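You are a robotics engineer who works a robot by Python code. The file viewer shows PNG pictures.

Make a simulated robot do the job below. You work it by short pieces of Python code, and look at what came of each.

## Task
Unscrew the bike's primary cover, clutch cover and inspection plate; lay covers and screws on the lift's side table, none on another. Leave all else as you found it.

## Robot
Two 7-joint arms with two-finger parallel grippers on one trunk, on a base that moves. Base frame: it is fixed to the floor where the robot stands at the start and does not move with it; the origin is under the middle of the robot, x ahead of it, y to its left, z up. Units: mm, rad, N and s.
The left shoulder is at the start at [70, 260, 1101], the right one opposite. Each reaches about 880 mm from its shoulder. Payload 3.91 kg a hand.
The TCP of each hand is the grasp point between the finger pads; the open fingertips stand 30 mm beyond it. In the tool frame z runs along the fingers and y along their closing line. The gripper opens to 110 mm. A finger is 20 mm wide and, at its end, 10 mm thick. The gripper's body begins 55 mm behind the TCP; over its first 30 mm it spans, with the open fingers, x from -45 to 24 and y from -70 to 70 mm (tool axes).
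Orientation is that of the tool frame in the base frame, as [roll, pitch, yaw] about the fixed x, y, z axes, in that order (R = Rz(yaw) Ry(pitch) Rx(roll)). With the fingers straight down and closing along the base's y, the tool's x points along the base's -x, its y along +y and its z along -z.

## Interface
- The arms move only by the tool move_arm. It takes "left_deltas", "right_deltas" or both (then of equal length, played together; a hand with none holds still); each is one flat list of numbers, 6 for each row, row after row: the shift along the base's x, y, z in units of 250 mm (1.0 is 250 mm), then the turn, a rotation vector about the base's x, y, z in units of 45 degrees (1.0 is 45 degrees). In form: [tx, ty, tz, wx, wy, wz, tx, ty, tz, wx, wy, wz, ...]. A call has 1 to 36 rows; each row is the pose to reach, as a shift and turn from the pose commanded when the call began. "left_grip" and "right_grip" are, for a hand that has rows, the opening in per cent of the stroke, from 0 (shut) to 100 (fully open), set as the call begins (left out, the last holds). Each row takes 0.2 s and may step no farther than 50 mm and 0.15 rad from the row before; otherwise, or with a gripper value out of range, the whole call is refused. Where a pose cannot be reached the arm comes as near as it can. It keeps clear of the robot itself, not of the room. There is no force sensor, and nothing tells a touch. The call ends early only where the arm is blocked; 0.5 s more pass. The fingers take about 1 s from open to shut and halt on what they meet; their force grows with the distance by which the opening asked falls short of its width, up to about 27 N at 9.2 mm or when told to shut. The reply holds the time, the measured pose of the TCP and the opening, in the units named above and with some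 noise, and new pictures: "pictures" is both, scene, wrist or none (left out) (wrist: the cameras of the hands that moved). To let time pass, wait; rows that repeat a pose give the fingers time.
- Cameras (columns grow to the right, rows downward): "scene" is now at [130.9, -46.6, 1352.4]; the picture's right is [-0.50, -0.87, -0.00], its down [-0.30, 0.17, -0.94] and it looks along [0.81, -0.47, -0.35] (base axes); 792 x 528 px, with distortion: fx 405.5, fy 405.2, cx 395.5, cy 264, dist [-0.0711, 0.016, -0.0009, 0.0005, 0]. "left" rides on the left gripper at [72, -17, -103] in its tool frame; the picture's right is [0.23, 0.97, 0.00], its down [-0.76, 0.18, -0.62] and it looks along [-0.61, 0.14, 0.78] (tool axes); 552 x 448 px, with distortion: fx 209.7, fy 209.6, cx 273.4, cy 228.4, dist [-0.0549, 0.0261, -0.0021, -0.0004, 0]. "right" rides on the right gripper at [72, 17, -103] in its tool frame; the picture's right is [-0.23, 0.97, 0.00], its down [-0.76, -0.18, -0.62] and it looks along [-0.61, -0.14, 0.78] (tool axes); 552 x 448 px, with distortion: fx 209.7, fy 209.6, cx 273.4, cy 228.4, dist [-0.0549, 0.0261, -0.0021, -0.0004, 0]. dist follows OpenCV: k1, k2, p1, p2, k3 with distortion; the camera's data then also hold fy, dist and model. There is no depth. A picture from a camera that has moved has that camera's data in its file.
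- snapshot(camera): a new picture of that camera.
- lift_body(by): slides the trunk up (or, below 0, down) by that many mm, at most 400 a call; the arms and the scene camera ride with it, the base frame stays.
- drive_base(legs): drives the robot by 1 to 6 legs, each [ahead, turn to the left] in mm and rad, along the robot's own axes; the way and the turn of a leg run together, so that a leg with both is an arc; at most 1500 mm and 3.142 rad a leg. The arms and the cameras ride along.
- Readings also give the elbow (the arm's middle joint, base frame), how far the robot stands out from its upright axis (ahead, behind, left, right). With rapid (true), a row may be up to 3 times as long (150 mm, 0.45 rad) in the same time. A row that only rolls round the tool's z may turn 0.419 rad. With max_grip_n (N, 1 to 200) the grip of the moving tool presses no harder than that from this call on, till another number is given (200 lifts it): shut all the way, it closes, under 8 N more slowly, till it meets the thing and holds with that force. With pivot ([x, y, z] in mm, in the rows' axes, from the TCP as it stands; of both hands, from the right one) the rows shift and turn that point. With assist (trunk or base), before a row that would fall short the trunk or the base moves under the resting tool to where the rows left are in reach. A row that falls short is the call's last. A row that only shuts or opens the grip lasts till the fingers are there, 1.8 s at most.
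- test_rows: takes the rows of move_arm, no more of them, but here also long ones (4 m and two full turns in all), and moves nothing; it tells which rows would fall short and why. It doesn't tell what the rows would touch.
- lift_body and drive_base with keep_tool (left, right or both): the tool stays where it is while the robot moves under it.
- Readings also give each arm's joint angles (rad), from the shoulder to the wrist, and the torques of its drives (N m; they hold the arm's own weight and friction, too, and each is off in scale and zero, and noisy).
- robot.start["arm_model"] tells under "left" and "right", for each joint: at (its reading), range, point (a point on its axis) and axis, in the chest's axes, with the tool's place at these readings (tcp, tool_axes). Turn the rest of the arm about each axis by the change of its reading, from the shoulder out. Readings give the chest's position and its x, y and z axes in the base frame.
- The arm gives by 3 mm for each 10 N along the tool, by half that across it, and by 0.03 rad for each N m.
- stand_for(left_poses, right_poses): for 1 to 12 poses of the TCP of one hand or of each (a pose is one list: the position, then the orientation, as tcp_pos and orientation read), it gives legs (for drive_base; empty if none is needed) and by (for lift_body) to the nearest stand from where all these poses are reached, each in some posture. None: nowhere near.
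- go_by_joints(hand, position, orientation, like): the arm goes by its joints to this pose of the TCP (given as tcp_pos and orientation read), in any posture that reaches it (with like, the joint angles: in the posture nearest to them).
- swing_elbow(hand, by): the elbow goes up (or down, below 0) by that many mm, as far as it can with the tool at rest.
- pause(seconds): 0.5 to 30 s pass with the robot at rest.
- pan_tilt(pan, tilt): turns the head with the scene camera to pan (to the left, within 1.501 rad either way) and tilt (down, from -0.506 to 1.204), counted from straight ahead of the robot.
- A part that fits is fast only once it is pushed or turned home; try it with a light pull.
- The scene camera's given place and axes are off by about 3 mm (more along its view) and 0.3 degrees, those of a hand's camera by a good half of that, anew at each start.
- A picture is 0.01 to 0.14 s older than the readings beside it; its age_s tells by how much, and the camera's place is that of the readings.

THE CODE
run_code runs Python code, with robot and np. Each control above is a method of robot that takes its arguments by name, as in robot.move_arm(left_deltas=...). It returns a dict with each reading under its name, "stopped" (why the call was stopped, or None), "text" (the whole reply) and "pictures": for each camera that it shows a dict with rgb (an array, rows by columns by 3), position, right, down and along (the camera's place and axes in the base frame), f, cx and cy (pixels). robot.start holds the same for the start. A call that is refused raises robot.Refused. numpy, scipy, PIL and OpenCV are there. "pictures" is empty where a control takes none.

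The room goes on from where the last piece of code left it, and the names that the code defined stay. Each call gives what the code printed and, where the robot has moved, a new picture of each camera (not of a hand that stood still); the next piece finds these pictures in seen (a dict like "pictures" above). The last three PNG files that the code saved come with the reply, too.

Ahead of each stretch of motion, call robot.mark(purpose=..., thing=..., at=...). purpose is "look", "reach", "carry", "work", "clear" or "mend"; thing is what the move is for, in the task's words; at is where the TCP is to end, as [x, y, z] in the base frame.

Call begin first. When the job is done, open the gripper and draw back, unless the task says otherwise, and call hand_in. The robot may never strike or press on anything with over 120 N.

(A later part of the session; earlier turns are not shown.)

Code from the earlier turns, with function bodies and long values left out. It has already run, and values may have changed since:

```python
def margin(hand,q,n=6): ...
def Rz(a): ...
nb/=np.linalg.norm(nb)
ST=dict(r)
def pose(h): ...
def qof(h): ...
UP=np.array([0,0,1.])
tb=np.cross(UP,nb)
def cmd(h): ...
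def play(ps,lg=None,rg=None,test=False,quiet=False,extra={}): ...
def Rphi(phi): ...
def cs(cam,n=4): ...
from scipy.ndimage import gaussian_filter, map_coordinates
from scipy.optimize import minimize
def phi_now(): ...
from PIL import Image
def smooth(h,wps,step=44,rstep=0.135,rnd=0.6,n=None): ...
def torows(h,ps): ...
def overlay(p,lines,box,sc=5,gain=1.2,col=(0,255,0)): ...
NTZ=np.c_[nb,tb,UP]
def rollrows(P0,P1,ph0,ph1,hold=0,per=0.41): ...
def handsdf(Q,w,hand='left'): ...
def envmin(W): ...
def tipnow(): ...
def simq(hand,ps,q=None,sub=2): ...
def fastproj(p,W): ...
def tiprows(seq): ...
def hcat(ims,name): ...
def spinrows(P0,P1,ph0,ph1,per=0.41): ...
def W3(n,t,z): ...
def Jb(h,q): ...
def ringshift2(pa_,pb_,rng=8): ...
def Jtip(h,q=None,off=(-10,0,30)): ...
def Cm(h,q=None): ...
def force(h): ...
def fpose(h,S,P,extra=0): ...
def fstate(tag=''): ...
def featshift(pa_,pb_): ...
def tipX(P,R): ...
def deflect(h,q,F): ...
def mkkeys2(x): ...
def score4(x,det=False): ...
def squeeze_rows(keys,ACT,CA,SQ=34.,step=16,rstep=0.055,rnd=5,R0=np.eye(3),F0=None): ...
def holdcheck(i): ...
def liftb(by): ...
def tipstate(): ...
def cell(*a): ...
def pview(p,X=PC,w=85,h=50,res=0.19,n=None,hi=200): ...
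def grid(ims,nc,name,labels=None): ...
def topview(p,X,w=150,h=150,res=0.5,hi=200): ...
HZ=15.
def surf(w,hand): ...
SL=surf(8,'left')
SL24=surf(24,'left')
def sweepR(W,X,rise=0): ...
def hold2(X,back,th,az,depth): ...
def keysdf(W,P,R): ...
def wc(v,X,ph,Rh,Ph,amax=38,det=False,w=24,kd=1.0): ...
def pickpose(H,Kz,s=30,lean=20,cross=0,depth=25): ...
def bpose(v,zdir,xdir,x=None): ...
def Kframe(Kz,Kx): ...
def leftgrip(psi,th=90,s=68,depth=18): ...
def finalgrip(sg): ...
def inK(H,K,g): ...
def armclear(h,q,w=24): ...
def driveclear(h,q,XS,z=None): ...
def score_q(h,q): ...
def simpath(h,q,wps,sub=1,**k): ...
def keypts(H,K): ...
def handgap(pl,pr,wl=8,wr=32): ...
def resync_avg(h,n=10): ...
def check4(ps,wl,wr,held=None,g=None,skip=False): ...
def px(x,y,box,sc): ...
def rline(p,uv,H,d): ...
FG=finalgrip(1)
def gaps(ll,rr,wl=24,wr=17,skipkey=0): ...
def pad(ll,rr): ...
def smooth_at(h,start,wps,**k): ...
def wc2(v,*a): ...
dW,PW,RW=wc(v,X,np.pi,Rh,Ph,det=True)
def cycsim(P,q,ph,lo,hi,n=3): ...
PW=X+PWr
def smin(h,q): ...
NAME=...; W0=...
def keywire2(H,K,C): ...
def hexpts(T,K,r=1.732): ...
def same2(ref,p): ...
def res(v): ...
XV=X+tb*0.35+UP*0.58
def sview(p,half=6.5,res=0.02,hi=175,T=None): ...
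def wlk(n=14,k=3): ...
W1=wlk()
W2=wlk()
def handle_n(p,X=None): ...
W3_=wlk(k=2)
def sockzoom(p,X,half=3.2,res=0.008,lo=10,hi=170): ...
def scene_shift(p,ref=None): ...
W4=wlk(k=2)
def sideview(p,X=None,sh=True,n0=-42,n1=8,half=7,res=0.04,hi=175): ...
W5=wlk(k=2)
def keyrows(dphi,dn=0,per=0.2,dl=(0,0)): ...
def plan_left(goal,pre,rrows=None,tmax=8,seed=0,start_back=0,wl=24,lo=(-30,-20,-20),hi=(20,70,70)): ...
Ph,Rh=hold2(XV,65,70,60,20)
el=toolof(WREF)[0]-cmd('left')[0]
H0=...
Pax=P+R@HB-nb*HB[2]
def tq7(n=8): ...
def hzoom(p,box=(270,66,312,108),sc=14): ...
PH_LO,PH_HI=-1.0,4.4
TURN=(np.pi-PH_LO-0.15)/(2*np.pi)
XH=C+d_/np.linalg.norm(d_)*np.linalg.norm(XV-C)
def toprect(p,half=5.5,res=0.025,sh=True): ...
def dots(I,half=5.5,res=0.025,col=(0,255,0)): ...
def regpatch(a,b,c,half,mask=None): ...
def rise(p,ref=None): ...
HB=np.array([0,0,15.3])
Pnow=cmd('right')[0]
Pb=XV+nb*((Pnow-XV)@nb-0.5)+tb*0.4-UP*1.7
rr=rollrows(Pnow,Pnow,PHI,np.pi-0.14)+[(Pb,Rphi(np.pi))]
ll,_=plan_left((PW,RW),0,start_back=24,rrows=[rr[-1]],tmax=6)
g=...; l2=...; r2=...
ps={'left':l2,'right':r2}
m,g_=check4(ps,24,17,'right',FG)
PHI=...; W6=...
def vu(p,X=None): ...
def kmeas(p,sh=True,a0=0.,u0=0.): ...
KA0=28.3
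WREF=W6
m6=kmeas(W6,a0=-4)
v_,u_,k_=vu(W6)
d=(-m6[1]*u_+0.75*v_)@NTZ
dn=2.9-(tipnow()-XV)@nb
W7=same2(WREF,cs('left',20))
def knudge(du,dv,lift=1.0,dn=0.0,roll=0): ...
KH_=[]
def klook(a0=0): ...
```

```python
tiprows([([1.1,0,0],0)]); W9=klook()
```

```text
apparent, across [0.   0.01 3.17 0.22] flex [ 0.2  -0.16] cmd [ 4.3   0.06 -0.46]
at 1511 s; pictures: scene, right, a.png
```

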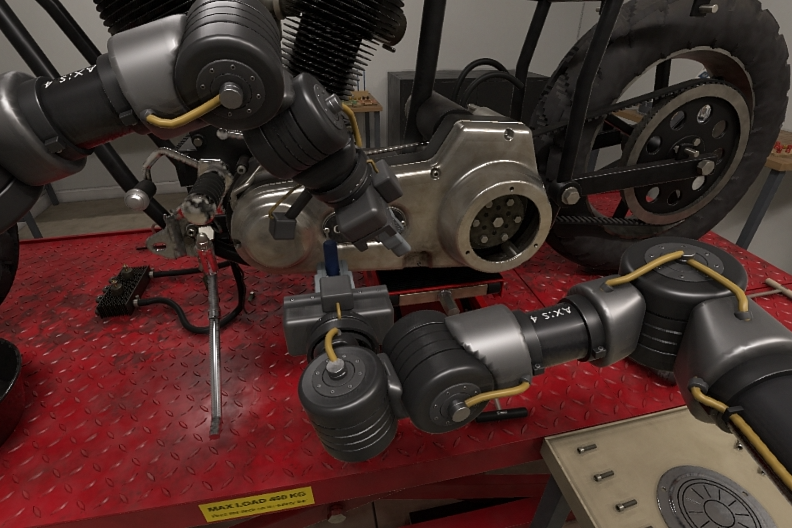

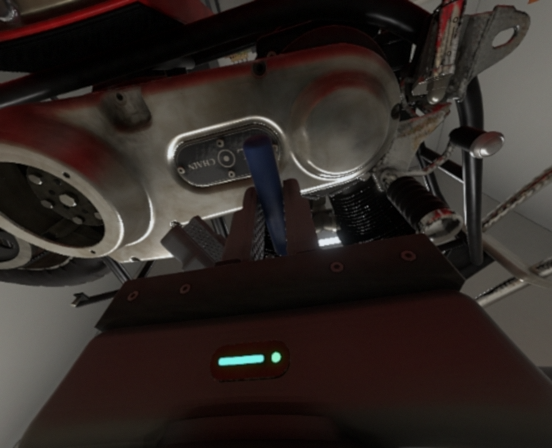

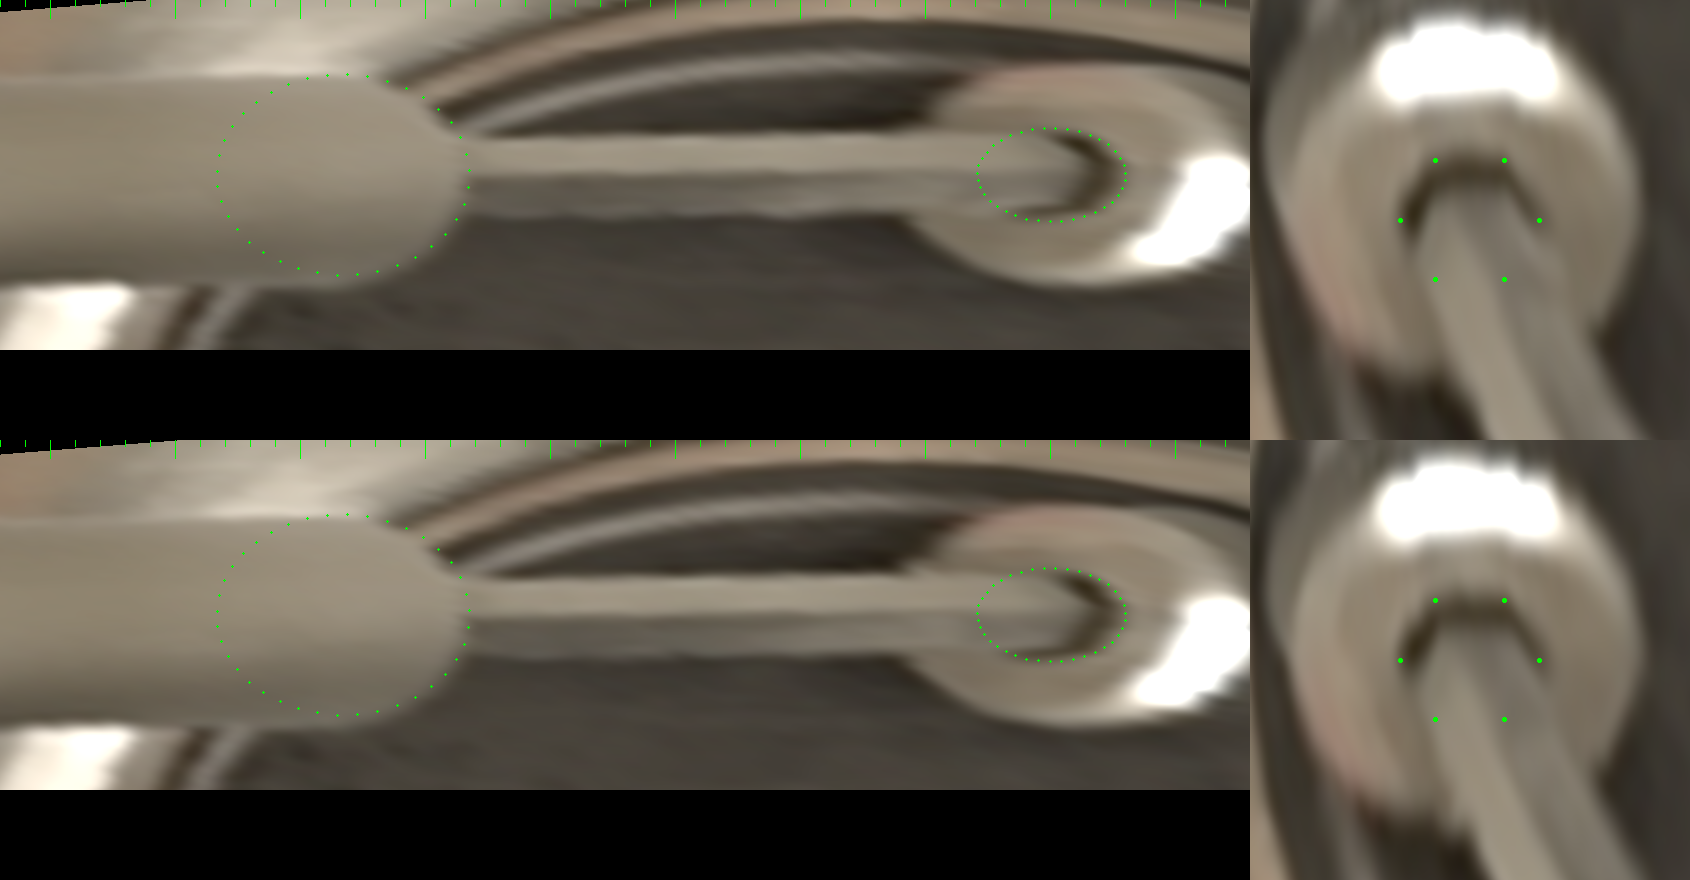

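```python
W10=knudge(0.0,0.42,lift=2.3,dn=0.0)
```

```text
apparent, across [2.17 0.13 3.23 0.11] flex [-0.06 -0.12] cmd [ 4.3   0.23 -0.07]
at 1512 s; pictures: scene, right, a.png
```

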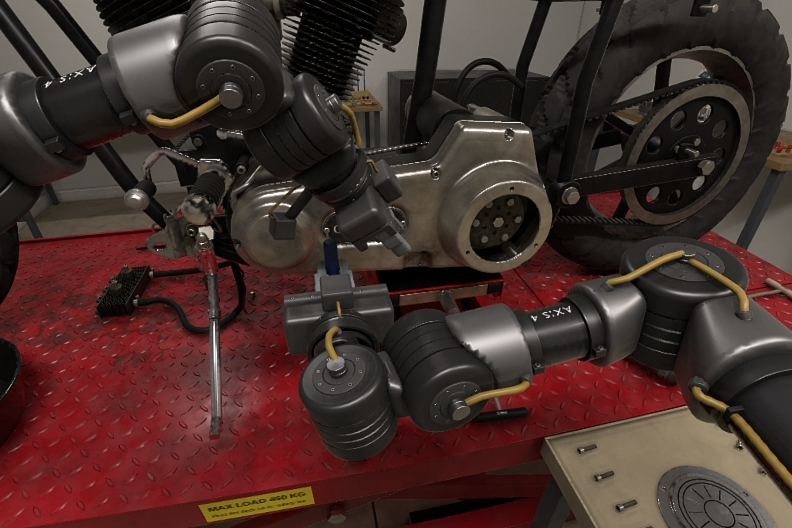

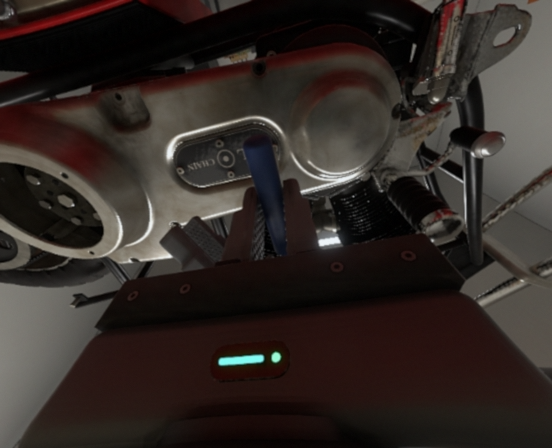

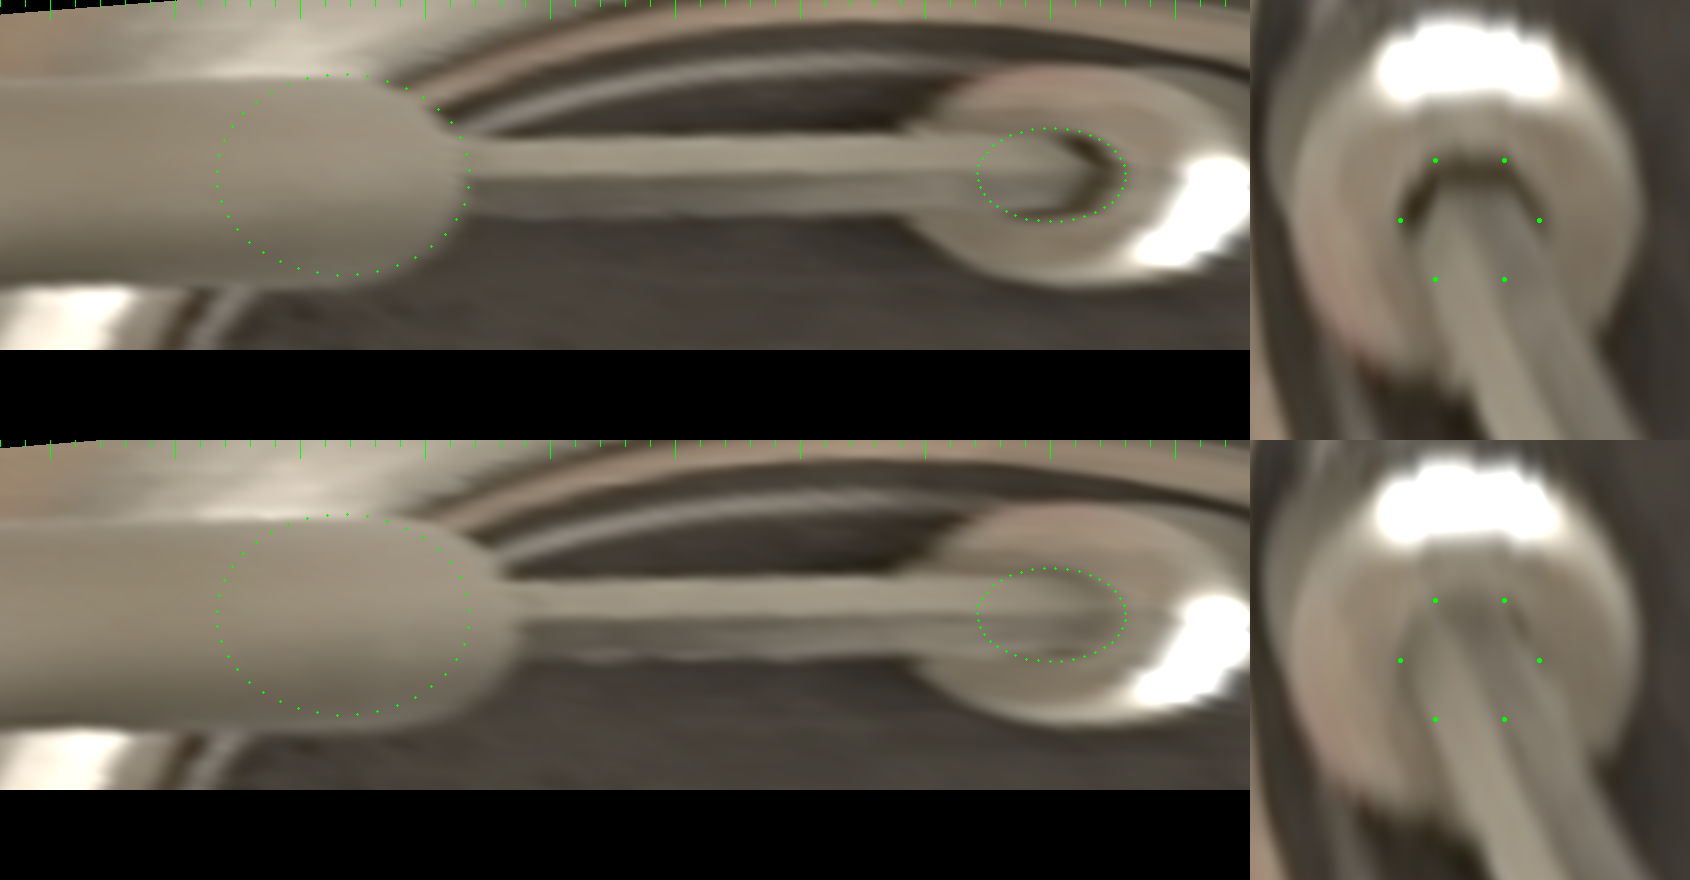

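```python
tiprows([([1.5,0,0],0),([3.0,0,0],0)]); W11=klook(a0=2)
```

```text
apparent, across [3.28 0.23 3.19 0.12] flex [ 0.29 -0.2 ] cmd [ 7.3   0.23 -0.07]
at 1512 s; pictures: scene, a.png
```

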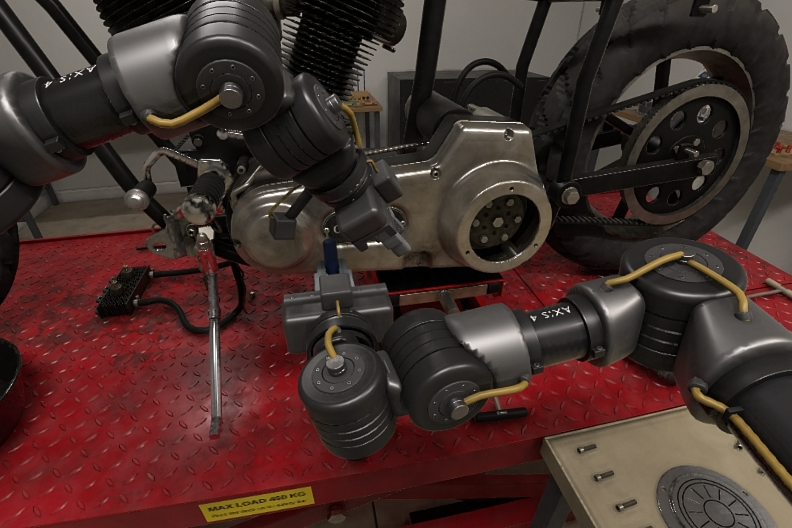

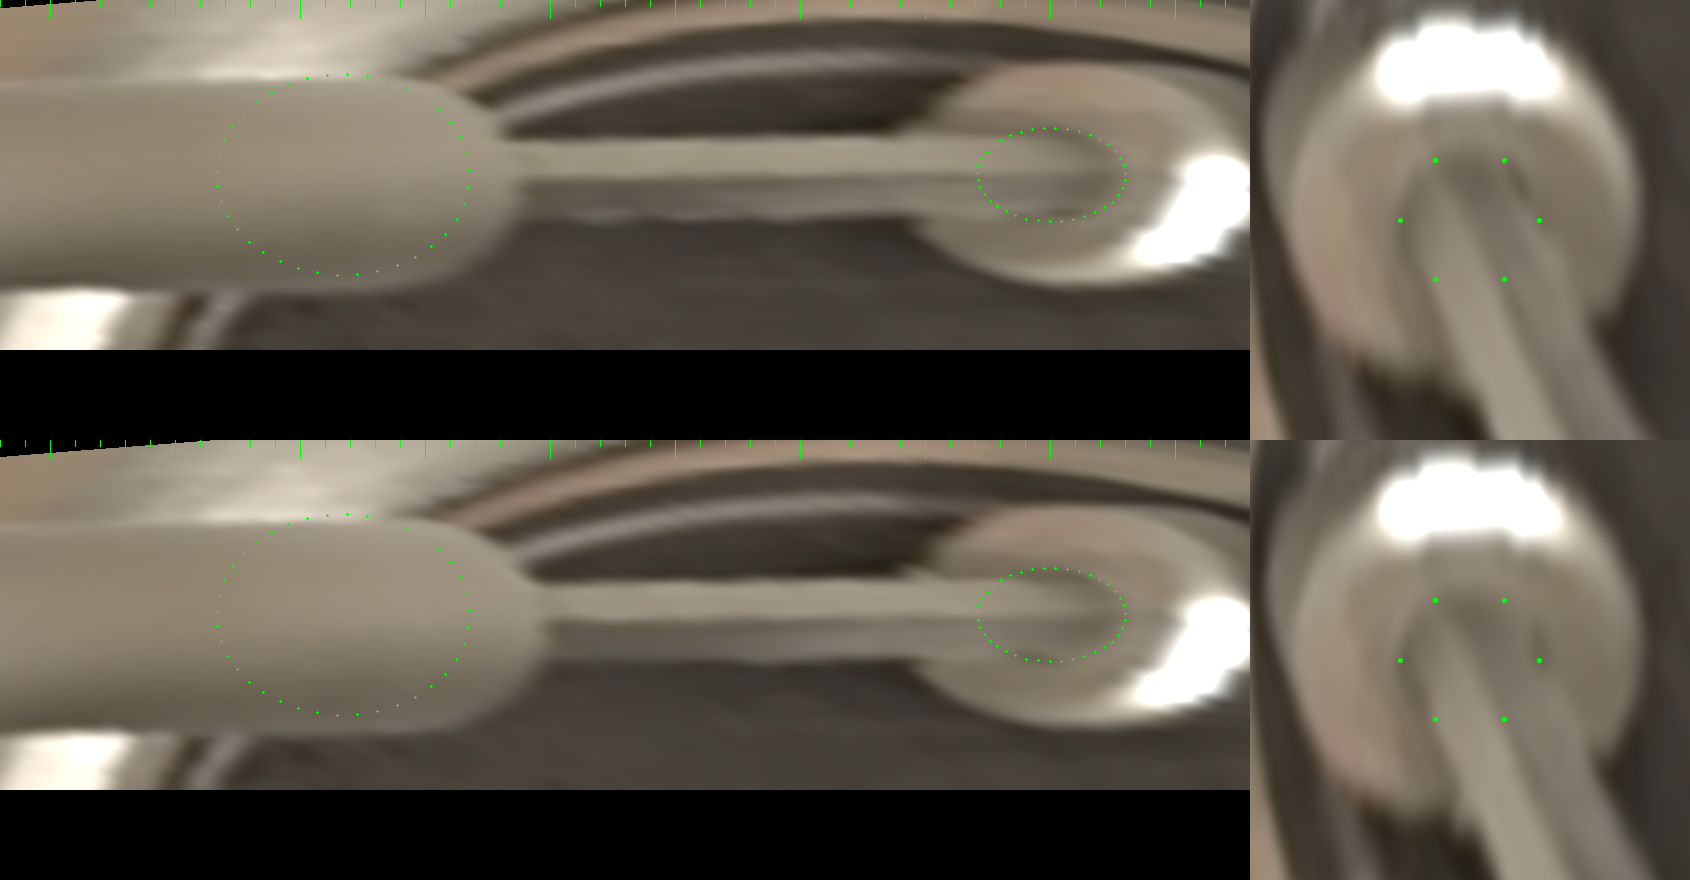

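```python
def stroke1(Pg,Rg):
    global PHI,TURN,Pax,H0
    P,R=cmd('right'); Pax=P+R@HB-nb*HB[2]; Pax=Pax+nb*0.4; ph0=PHI
    r0=smooth('right',[(Pax,Rphi(PHI-0.2))],n=2)+rollrows(Pax,Pax-nb*0.5,PHI-0.2,PH_LO); ll,_=plan_left((Pg,Rg),24,tmax=5)
    for d in range(0,len(ll)+1):
        l2,r2=pad(ll,[cmd('right')]*d+r0); g=gaps(l2,r2).min(0)
        if g[0]>12 and g[1]>4.5: break
    ps={'left':l2,'right':r2}; m,g_=check4(ps,24,17,'right',FG)
    if g_[0]<8 or g_[2]<3 or m[1]<5 or m[3]<10 or 'every row' not in play(ps,test=True)['text']: print('NOT MOVED'); return False
    robot.mark(purpose='work',thing='unscrew '+NAME,at=[float(v) for v in Pax]); r=play(ps); TURN=(ph0-PH_LO-0.15)/(2*np.pi); PHI=PH_LO
    return not r['stopped']
HOLD=(Ph-el-Rh[:,1]*0.5,Rh); HREF=H0
if stroke1(*HOLD):
    H7=same2(HREF,cs('left',20)); print(ST['right_joint torques'])
    hcat([hzoom(HREF),hzoom(H7),overlay(H7,[],(225,130,325,270),4,gain=1.8)],'a.png')
```

```text
gaps [16. 12. 12. -1.] rows 13
rows 13 {'arms': -1.0, 'envL': 10.0, 'envR': 81.0, 'forearms': 40.0, 'furn': 166.0, 'mgL': 0.25, 'mgR': 0.15} qL [ 2.07  0.54 -1.7   1.76 -1.08  0.11  0.11] qR [ 1.27 -0.1  -1.15  1.89 -1.32 -1.77 -1.76]
   hand-hand, arm-arm, key-hand, key-env [  5.  43.   7. -14.] at [ 3  0 11  2]
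NOT MOVED
at 1512 s; pictures: none, as the robot has not moved
```

```python
def gaps(ll,rr,wl=24,wr=17,skipkey=0,fine=False):
    A=SL24 if wl>15 else SL; A=A if fine else A[::2]; o=[]
    for i,((Pl,Rl),(Pr,Rr)) in enumerate(zip(ll,rr)):
        W=A@Rl.T+Pl; kp,kr=keypts(Pr+Rr[:,2]*HZ,Rr); hh=handsdf((W-Pr)@Rr,wr,'right').min()
        if fine: hh=min(hh,handsdf((SR17@Rr.T+Pr-Pl)@Rl,wl,'left').min())
        o.append([hh,(handsdf((kp-Pl)@Rl,wl,'left')-kr).min()+(20 if i<skipkey else 0),envmin(W).min(),(envmin(kp)-kr).min()+12])
    return np.array(o)
SR17=surf(17,'right')
def stroke1(Pg,Rg):
    global PHI,TURN,Pax
    P,R=cmd('right'); Pax=P+R@HB-nb*HB[2]; Pax=Pax+nb*0.4; ph0=PHI
    r0=smooth('right',[(Pax,Rphi(PHI-0.2))],n=2)+rollrows(Pax,Pax-nb*0.5,PHI-0.2,PH_LO); ll,_=plan_left((Pg,Rg),24,tmax=5)
    g0=gaps(*pad(ll,[cmd('right')]),fine=True)[:,0].min()
    for d in range(0,len(ll)+1):
        l2,r2=pad(ll,[cmd('right')]*d+r0); g=gaps(l2,r2,fine=True).min(0)
        if g[0]>min(12,g0-1) and g[1]>4.5: break
    print(d,g0,g); ps={'left':l2,'right':r2}; m,g_=check4(ps,24,17,'right',FG)
    if g_[0]<8 or g_[2]<3 or m[1]<5 or m[3]<10 or 'every row' not in play(ps,test=True)['text']: print('NOT MOVED'); return False
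    robot.mark(purpose='work',thing='unscrew '+NAME,at=[float(v) for v in Pax]); r=play(ps); TURN=(ph0-PH_LO-0.15)/(2*np.pi); PHI=PH_LO
    return not r['stopped']
if stroke1(*HOLD):
    H7=same2(HREF,cs('left',20)); print(ST['right_joint torques'])
    hcat([hzoom(HREF),hzoom(H7),overlay(H7,[],(225,130,325,270),4,gain=1.8)],'a.png')
```

```text
gaps [16. 12. 12. -1.] rows 13
3 10.029713237862262 [10.03   6.924 11.543 -1.7  ]
rows 15 {'arms': 3.0, 'envL': 10.0, 'envR': 81.0, 'forearms': 40.0, 'furn': 166.0, 'mgL': 0.25, 'mgR': 0.15} qL [ 2.07  0.54 -1.7   1.76 -1.08  0.11  0.11] qR [ 1.27 -0.1  -1.15  1.89 -1.32 -1.77 -1.76]
   hand-hand, arm-arm, key-hand, key-env [ 10.  43.   7. -14.] at [ 0  0 11  4]
every row is in reach
left t 1516.3 pos [ 788.8 -350.5 1027.6] err [ 0.9  0.4 -0.3] rot err [0.001 0.    0.   ] w 24.3 q [ 2.08  0.53 -1.72  1.75 -1.08  0.11  0.1 ]
right t 1516.3 pos [ 729.9 -364.6 1012.4] err [-2.9  0.2 -0.3] rot err [0.001 0.004 0.005] w 15.9 q [ 1.29 -0.07 -1.18  1.92 -1.19 -1.76 -1.84]
[21.97, -0.04, 8.55, 0.43, 1.01, -1.45, 0.0]
at 1516 s; pictures: scene, right, left, a.png
```

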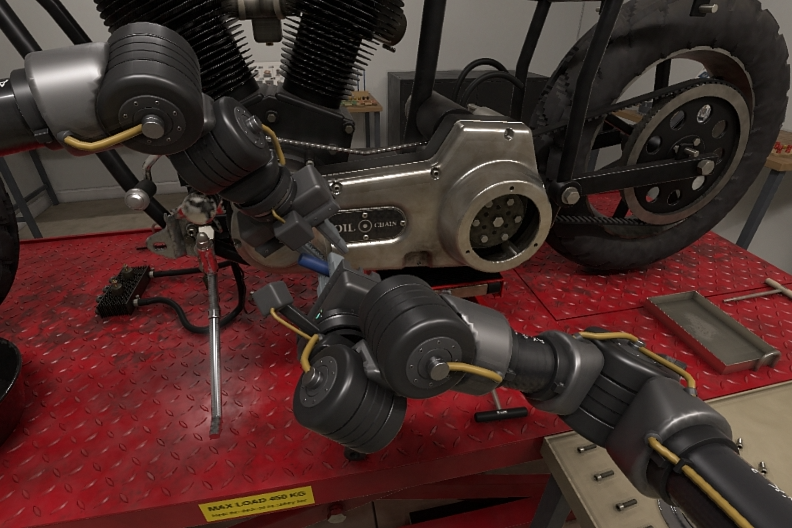

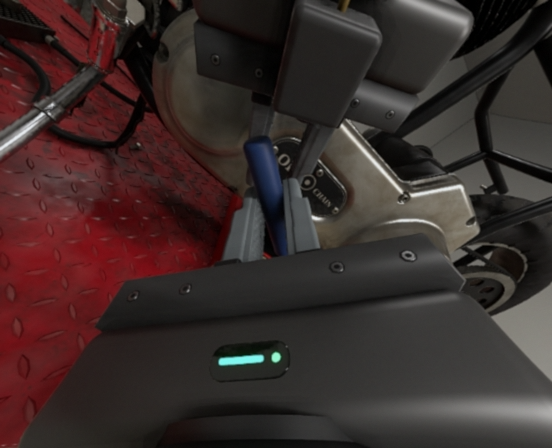

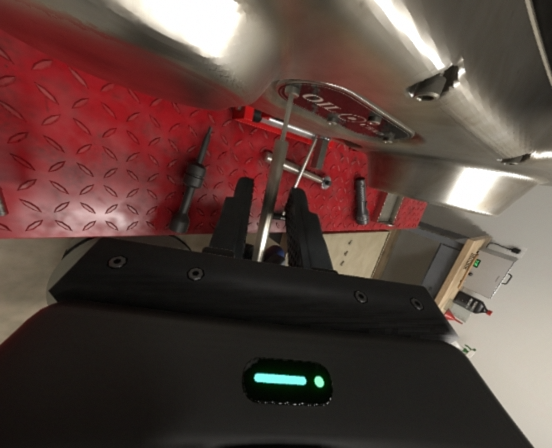

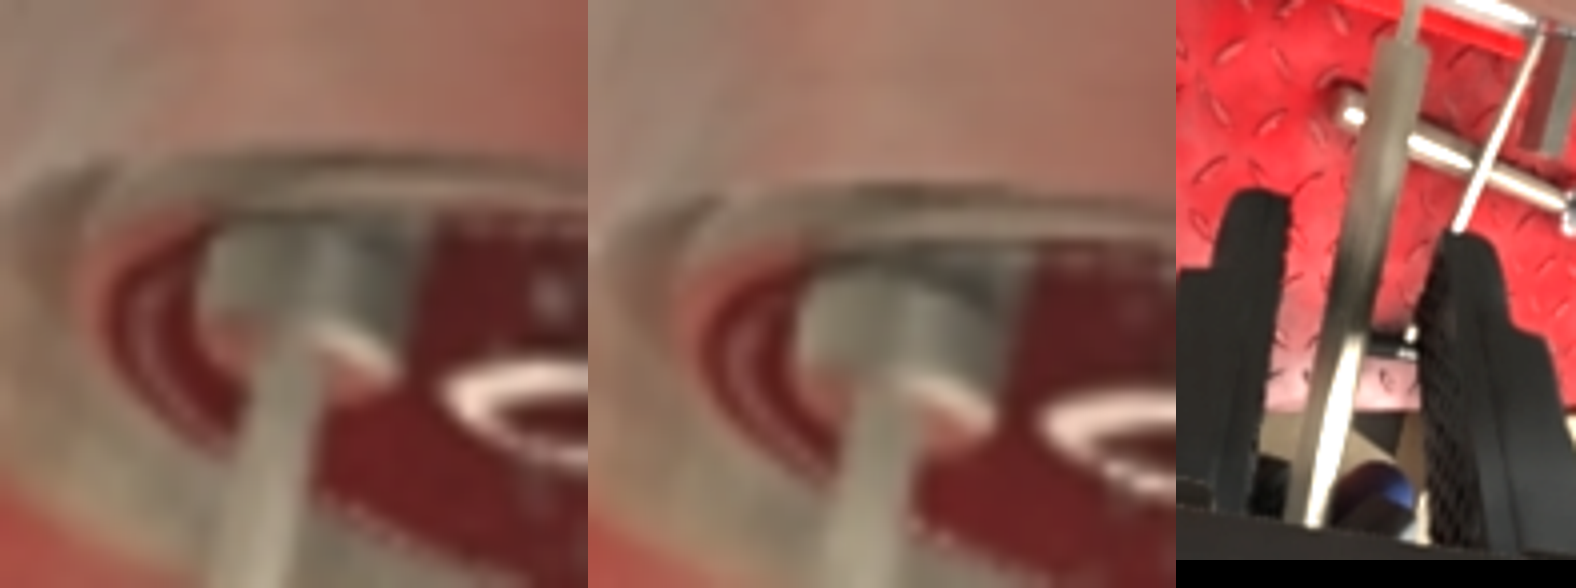

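```python
PH_LO,PH_HI=-1.3,4.45
def keycycle(first=False,dry=False):
    global PHI,TURN
    Ps=lambda T,push=0:Pax+nb*((XV-Pax)@nb+NBOT-135.3-T*1.27+push); P0=cmd('right')[0]; Pg=Ps(TURN); Pr_=Pg-nb*30; hi=PH_HI
    r1=[(P0,Rphi(PHI)),(Pg-nb*2,Rphi(PHI)),(Pg-nb*17,Rphi(PHI+0.05)),(Pr_,Rphi(PHI+0.19))]+rollrows(Pr_,Pr_,PHI+0.19,hi-0.05)+[(Pg-nb*12,Rphi(hi)),(Pg,Rphi(hi))]
    dT=1+(PHI-PH_LO)/(2*np.pi); r2=[(Pg,Rphi(hi))]*4+spinrows(Ps(TURN,1.4),Ps(TURN+dT,1.4),hi,PH_LO)
    if first:
        g=gaps([cmd('left')]*len(r1),r1,wl=8,wr=44).min(0); Q=simq('right',r1+r2); print('gap',g[0].round(1),'mg',round(min(margin('right',q,7) for q in Q),2))
        if g[0]<4 or dry: return False
    r=play({'right':r1},rg=44,quiet=True); j7=qof('right')[6]; e=((pose('right')[0]-cmd('right')[0])@NTZ).round(1)
    if r['stopped']: return False
    PHI=hi; r=play({'right':r2},rg=0,extra={'max_grip_n':200},quiet=True); PHI=PH_LO; TURN+=dT
    print('turns',round(TURN,2),'j7',j7,'err',e,((pose('right')[0]-cmd('right')[0])@NTZ).round(1),'w',ST['right_gripper_width'],ST['left_gripper_width'],'q',qof('right').round(2))
    return not r['stopped'] and abs(ST['right_gripper_width']-15.9)<1
NBOT=5.6
P0=cmd('right')[0]; r=play({'left':[cmd('left')]*3},lg=0,extra={'max_grip_n':4},quiet=True); print('left w',ST['left_gripper_width'])
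play({'right':[(P0,Rphi(PH_LO))]},quiet=True); TURN+=0.3/6.283; PHI=PH_LO; H8=same2(HREF,cs('left',15)); HS=[H7,H8]
if 7<ST['left_gripper_width']<10:
    print(keycycle(first=True)); HS.append(same2(HREF,cs('left',15)))
hcat([hzoom(p) for p in HS],'a.png')
```

```text
left w 8.6
gap 10.6 mg -0.14
turns 1.68 j7 -0.513 err [-30.1  -0.3  -1.1] [-29.2  -1.9  -2.4] w 0.1 8.0 q [ 1.06 -0.18 -0.94  2.   -1.46 -1.91 -3.01]
False
at 1526 s; pictures: scene, right, left, a.png
```

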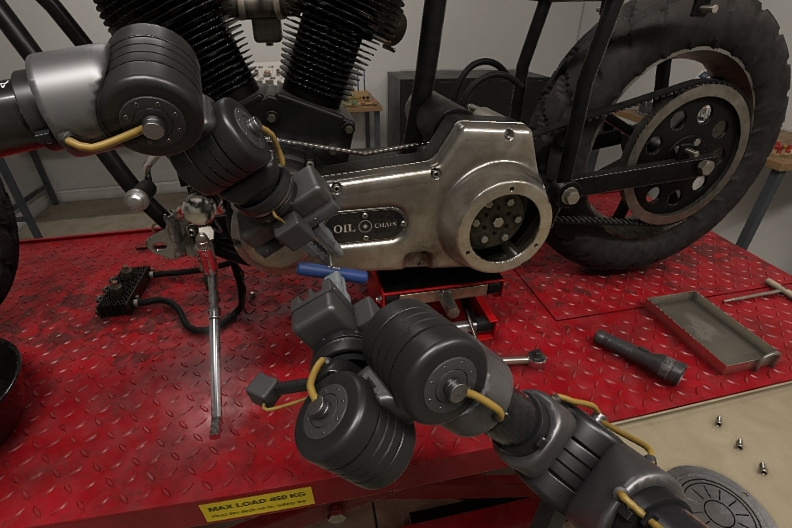

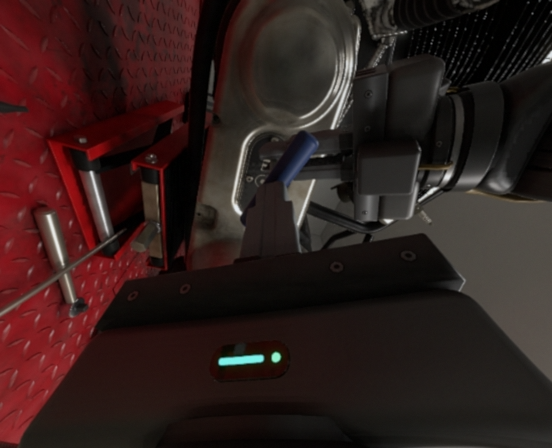

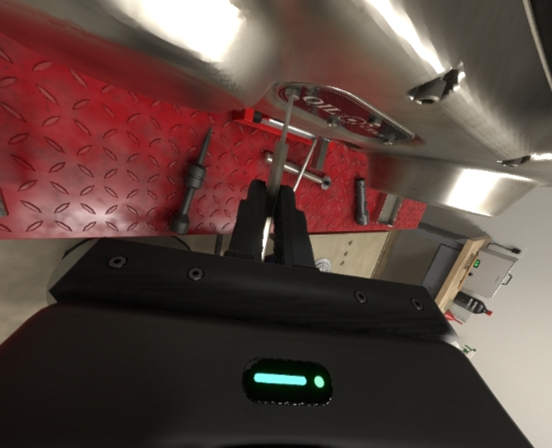

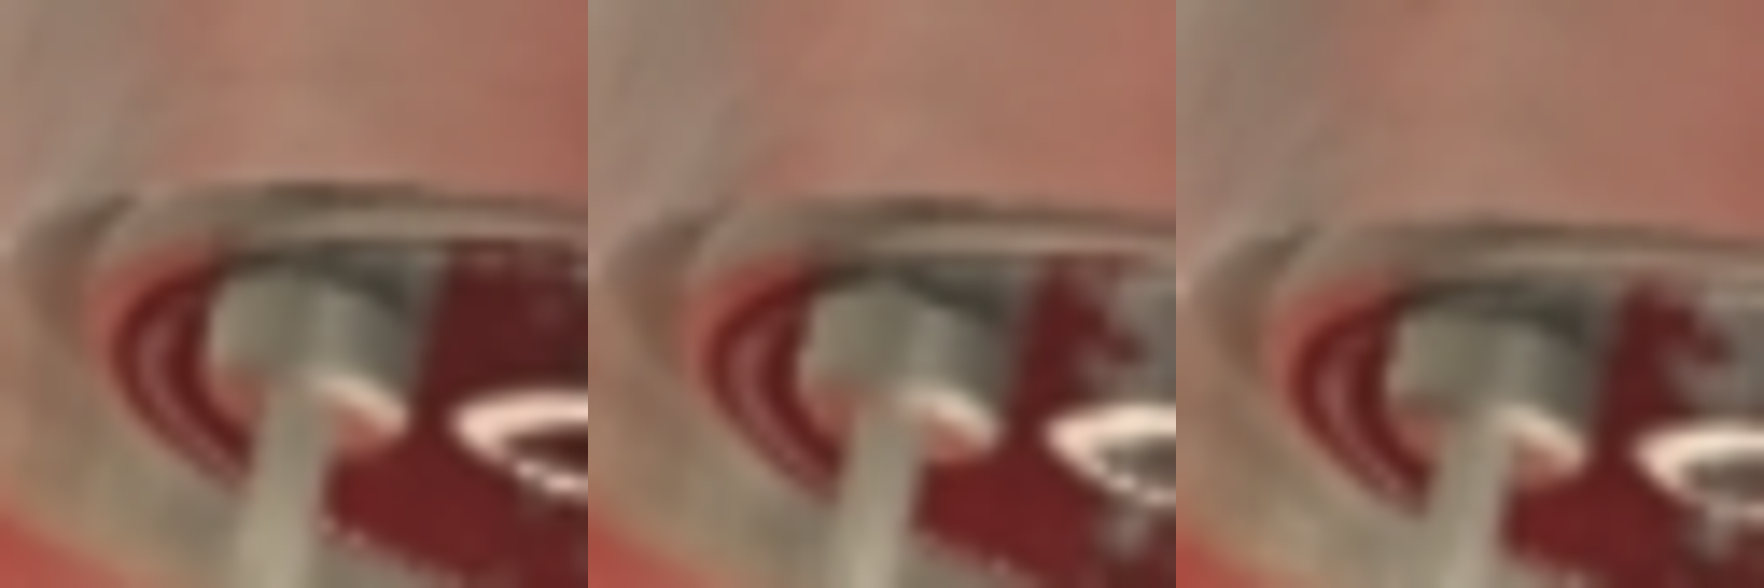

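```python
print(ST['text'][:1500]); print(phi_now(),((pose('right')[0]-XV)@NTZ).round(1))
```

```text
time: 1526.4
left_tcp_pos: [790.5, -350.6, 1027.8]
left_orientation: [2.592, -0.303, 0.279]
left_gripper_width: 8.0
left_joint angles: [2.08, 0.536, -1.716, 1.752, -1.075, 0.108, 0.103]
left_joint torques: [20.78, -2.07, 6.48, -2.84, 1.24, -0.55, -0.07]
left_elbow: [599.7, -17.8, 1219.7]
right_tcp_pos: [701.6, -369.8, 1010.3]
right_orientation: [1.568, 0.514, 1.666]
right_gripper_width: 0.1
right_joint angles: [1.056, -0.176, -0.937, 2.0, -1.459, -1.908, -3.014]
right_joint torques: [19.62, -6.93, 5.49, 3.4, 1.03, -0.84, -0.01]
right_elbow: [537.8, -610.5, 888.4]
right hand out of reach, approached as far as the arm can: row 12 (row 12: joint 5, 7 at its end (1 is at the shoulder); short by 2.0 mm and 0.122 rad)
right joints allow a turn about the tool's z of: [2.618, 0.0]
trunk travel left (down, up): [-565.0, 375.0]
robot x, y, heading: [171.0, -381.0, -0.157]
stands out: [641.0, 284.0, 496.0, 326.0]
chest position: [170.6, -382.6, 1055.5]
chest axes: [[0.9883, -0.1528, -0.0001], [0.1528, 0.9883, -0.0002], [0.0001, 0.0002, 1.0]]
head pan, tilt: [0.051, 0.55]
-1.2999999999999998 [-159.6   -1.7   -2.5]
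at 1526 s; pictures: none, as the robot has not moved
```

```python
resync_avg('right'); PHI=phi_now(); TURN=0.68; print(PHI)
Ps=lambda T,push=0:Pax+nb*((XV-Pax)@nb+NBOT-135.3-T*1.27+push)
def backrows(P0,ph0,Pg,hi,yaw,ret=31,first=True):
    Ry=Rz(yaw); Pr_=Pg+nb*(30-ret)-Ry@nb*30; Rt_=lambda ph,f=1:Rz(yaw*f)@Rphi(ph)
    if first: r=[(P0,Rphi(ph0)),(Pg-nb*2,Rphi(ph0)),(Pg-nb*17+(Pr_-Pg)@tb*0.4*tb,Rt_(ph0,0.45)),(Pr_,Rt_(ph0))]
    else: r=[(P0+(Pr_-P0)*0.5,Rt_(ph0,0.5)),(Pr_,Rt_(ph0))]
    n=int(np.ceil((hi-ph0)/0.41)); r+=[(Pr_,Rt_(ph0+(hi-ph0)*i/n)) for i in range(1,n+1)]
    return r+[(Pg-nb*15+(Pr_-Pg)@tb*0.4*tb,Rt_(hi,0.45)),(Pg-nb*2,Rphi(hi)),(Pg,Rphi(hi))]
for yaw in(0,0.12,0.22):
    r1=backrows(cmd('right')[0],PHI,Ps(TURN),PH_HI,yaw,first=False); print('yaw',yaw,len(r1),gaps([cmd('left')]*len(r1),r1,wl=8,wr=44)[:,0].min().round()); play({'right':r1+spinrows(Ps(TURN,1.4),Ps(TURN+1,1.4),PH_HI,PH_LO)[:36-len(r1)]},test=True)
```

```text
-2.083281642990592
yaw 0 21 11.0
right hand would fall short: row 9, 10, 11, 12, 13, 14, 15, 16, 17, 23, 24, 25, 26, 27, 28, 29, 30, 31 (row 9: the arm would meet the robot's body; short by 0.0 mm and 0.087 rad; another posture of the arm reaches the last pose; with assist the robot looks for a place from which the rows are in reach)
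yaw 0.12 21 11.0
right hand would fall short: row 18, 19, 20, 21, 22, 23 (row 18: the arm would meet the robot's body; short by 0.0 mm and 2.793 rad; another posture of the arm reaches the last pose; with assist the robot looks for a place from which the rows are in reach)
yaw 0.22 21 11.0
right hand would fall short: row 18, 19, 20, 21, 22, 23, 24, 25, 26, 27, 28, 29, 30, 31, 32, 33, 34, 35, 36 (row 18: the arm would meet the robot's body; short by 0.0 mm and 3.299 rad; another posture of the arm reaches the last pose; with assist the robot looks for a place from which the rows are in reach)
at 1526 s; pictures: scene
```

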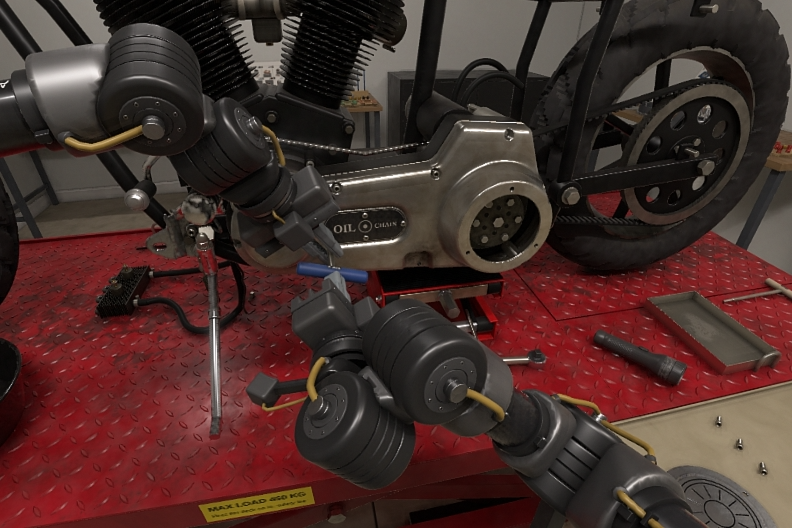

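```python
def okrows(ps):
    r=robot.test_rows(**{h+'_deltas':torows(h,x) for h,x in ps.items()}); ok='every row' in r['text']
    if not ok: print('TEST:',r['text'][:330])
    return ok
def safe(ps,**k):
    """play only what the test passes, and notice rows that fall short"""
    if not okrows(ps): return False
    r=play(ps,quiet=True,**k)
    if 'out of reach' in r['text']:
        print('SHORT:',[l for l in r['text'].split('\n') if 'out of reach' in l]); [resync_avg(h) for h in ps]; return False
    return not r['stopped']
robot.mark(purpose='mend',thing='take the key handle again',at=[float(v) for v in Ps(TURN)])
r1=backrows(cmd('right')[0],PHI,Ps(TURN),PH_HI,0.16,first=False)
ok=safe({'right':r1[:5]},rg=44) and safe({'right':r1[5:]}); print(ok,qof('right'),((pose('right')[0]-cmd('right')[0])@NTZ).round(1))
if ok:
    PHI=PH_HI; V1=cs('right',8); overlay(V1,[],(200,110,350,260),5,gain=1.6).save('a.png'); okrows({'right':spinrows(Ps(TURN,1.4),Ps(TURN+1,1.4),PH_HI,PH_LO)})
```

```text
True [ 1.717 -0.005 -1.93   1.965  0.391 -1.695  2.875] [ 0.9 -0.3  0.5]
at 1532 s; pictures: scene, right, a.png
```

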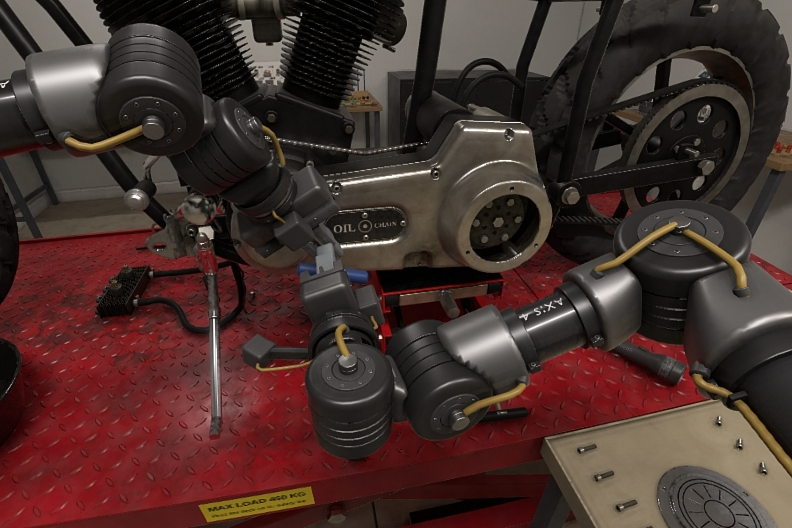

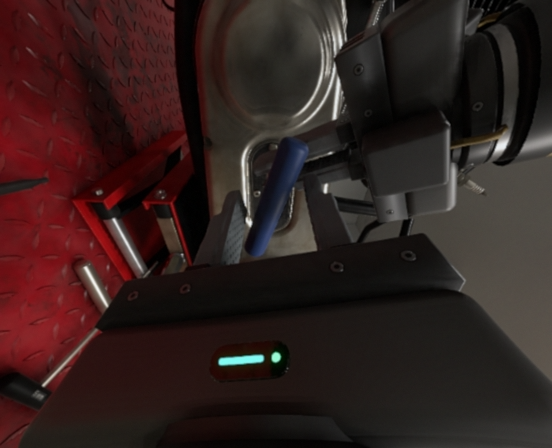

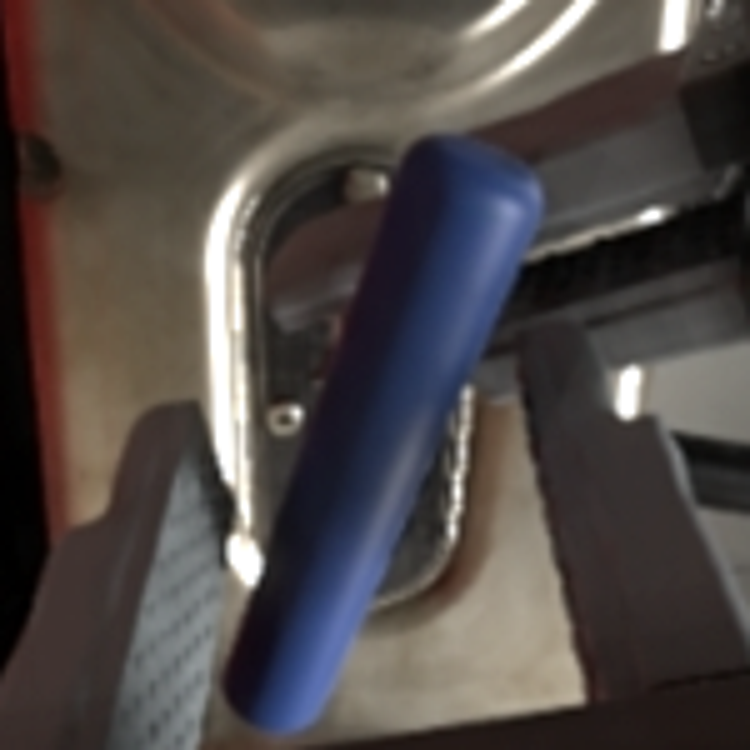

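```python
def turnrows():
    global PHI,TURN
    dT=1+(PHL-PH_LO)/(2*np.pi); Pg=cmd('right')[0]
    ok=safe({'right':[(Pg,Rphi(PHI))]*4+spinrows(Ps(TURN,1.4),Ps(TURN+dT,1.4),PHI,PH_LO)},rg=0,extra={'max_grip_n':200})
    if ok: PHI=PH_LO; TURN+=dT
    print('turns',round(TURN,2),'err',((pose('right')[0]-cmd('right')[0])@NTZ).round(1),'w',ST['right_gripper_width'],ST['left_gripper_width'],'q',qof('right').round(2))
    return ok and abs(ST['right_gripper_width']-15.9)<1
def keycycle(yaw=0.16):
    global PHI,PHL
    PHL=PHI; r1=backrows(cmd('right')[0],PHI,Ps(TURN),PH_HI,yaw)
    ok=safe({'right':r1},rg=44) if okrows({'right':r1}) else (safe({'right':r1[:4]},rg=44) and safe({'right':r1[4:]}))
    if not ok: return False
    PHI=PH_HI; return turnrows()
robot.mark(purpose='work',thing='unscrew '+NAME,at=[float(v) for v in Ps(TURN)])
PHL=PH_LO; ok=turnrows(); HS.append(same2(HREF,cs('left',15))); V2=cs('right',8)
hcat([hzoom(p) for p in HS[-2:]]+[overlay(V2,[],(220,120,330,260),4,gain=1.6)],'a.png')
```

```text
turns 1.68 err [-0.2 -1.2 -0.1] w 15.7 8.0 q [ 1.3  -0.06 -1.2   1.92 -1.17 -1.75 -2.15]
at 1536 s; pictures: scene, right, a.png
```

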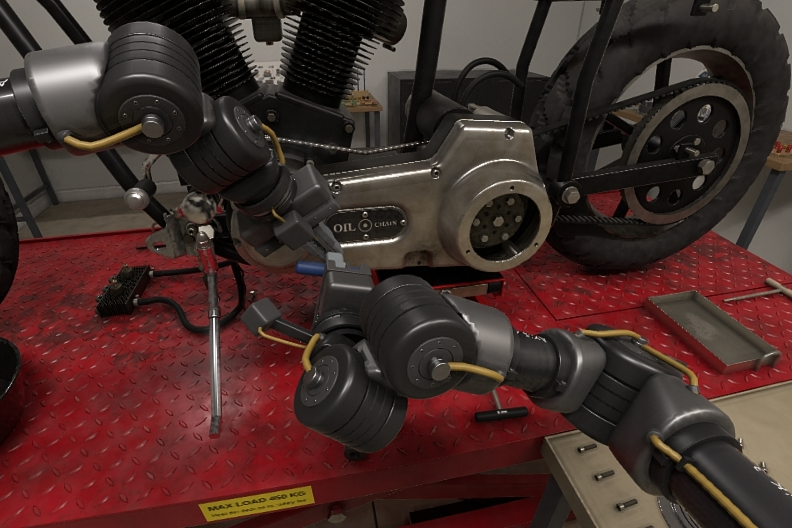

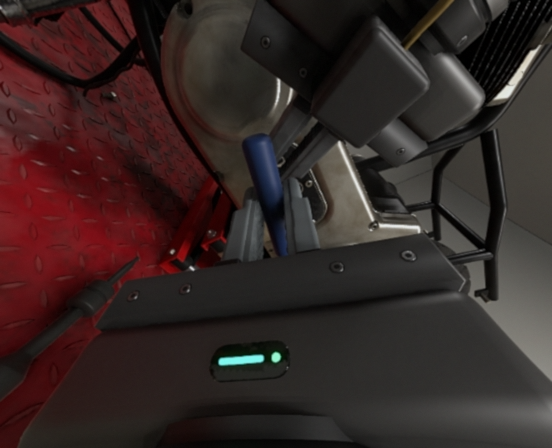

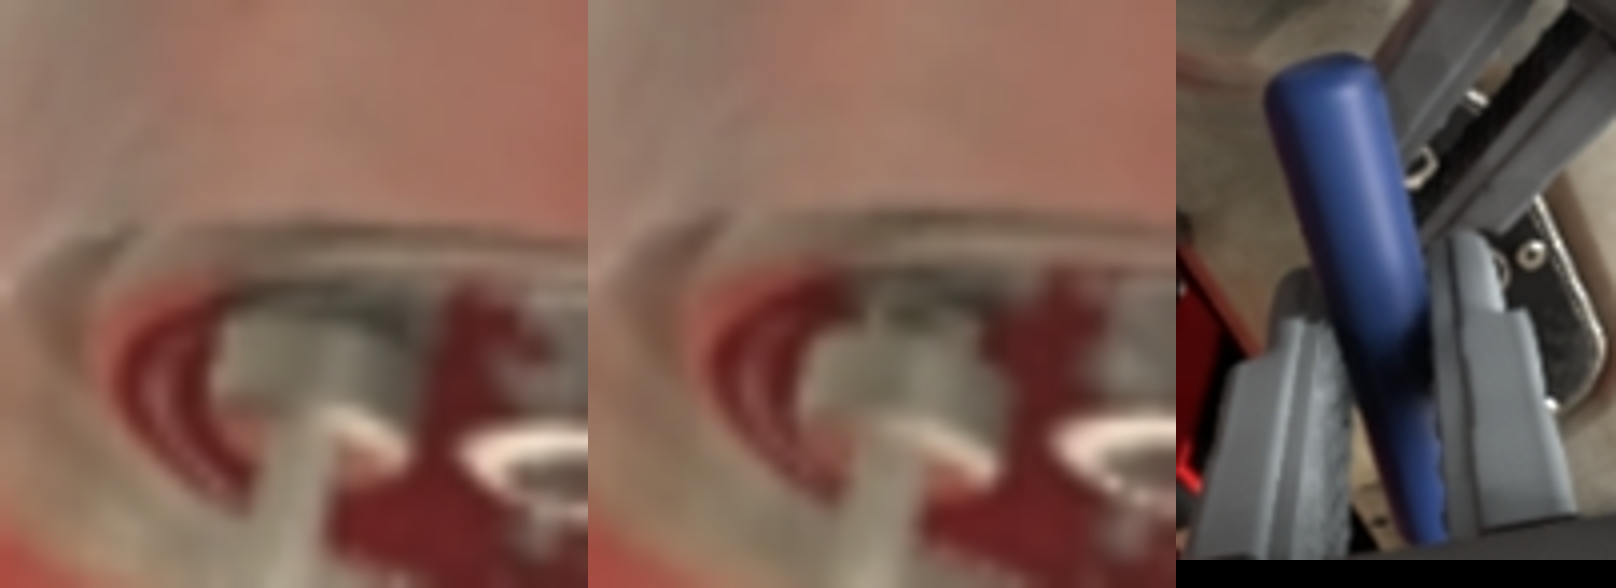

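```python
def regp(a,b,c,half,rng=(-3,3,-3,14)):
    ys,xs=np.mgrid[-half[1]:half[1]+0.1:0.5,-half[0]:half[0]+0.1:0.5]; G=lambda p:gaussian_filter(np.asarray(p['rgb'],np.float32),(0.5,0.5,0)); A_,B_=G(a),G(b)
    f=lambda I,d:np.stack([map_coordinates(I[...,k],[c[1]+ys+d[1],c[0]+xs+d[0]],order=1) for k in range(3)],-1); A=f(A_,(0,0)); A=(A-A.mean())/A.std()
    def e(d): B=f(B_,d); return -float((A*(B-B.mean())/B.std()).mean())
    d=min(((x,y) for x in np.arange(rng[0],rng[1]+.1,0.5) for y in np.arange(rng[2],rng[3]+.1,0.5)),key=e); r=minimize(e,d,method='Nelder-Mead',options=dict(xatol=0.02,initial_simplex=np.array(d)+np.array([[0,0],[.3,0],[0,.3]]))); return r.x,-r.fun
def rise2(p,ref,X):
    u=fastproj(ref,np.array([X,X-nb])); dv=u[1]-u[0]; pl,c1=regp(ref,p,fastproj(ref,PLF),(9,5),(-4,4,-6,6)); hd_,c2=regp(ref,p,u[0]+[4.3,0.0],(3,2.5),(pl[0]-4,pl[0]+1,pl[1]-1,pl[1]+12))
    return round(float((hd_-pl)@dv/(dv@dv)),2),round(c1,2),round(c2,2)
PLF=W3(825.5,-457,1012)
print([rise2(p,HREF,XH) for p in HS])
for i in range(2):
    if not keycycle(): break
    HS.append(same2(HREF,cs('left',15))); print(rise2(HS[-1],HREF,XH))
V2=cs('right',8); hcat([hzoom(p) for p in HS[-2:]]+[overlay(V2,[],(220,120,330,260),4,gain=1.6)],'a.png')
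```

```text
[(0.73, np.float64(0.99), np.float64(0.99)), (0.71, np.float64(0.99), np.float64(0.99)), (0.94, np.float64(0.99), np.float64(0.99)), (1.93, np.float64(0.98), np.float64(0.99))]
turns 2.68 err [-0.8  0.1 -1.3] w 16.1 8.0 q [ 1.31 -0.06 -1.22  1.93 -1.15 -1.76 -2.15]
(2.96, np.float64(0.98), np.float64(0.98))
turns 3.68 err [ 0.4 -1.8 -1.5] w 16.1 8.3 q [ 1.29 -0.06 -1.19  1.93 -1.18 -1.76 -2.15]
(3.98, np.float64(0.98), np.float64(0.98))
at 1557 s; pictures: scene, a.png
```

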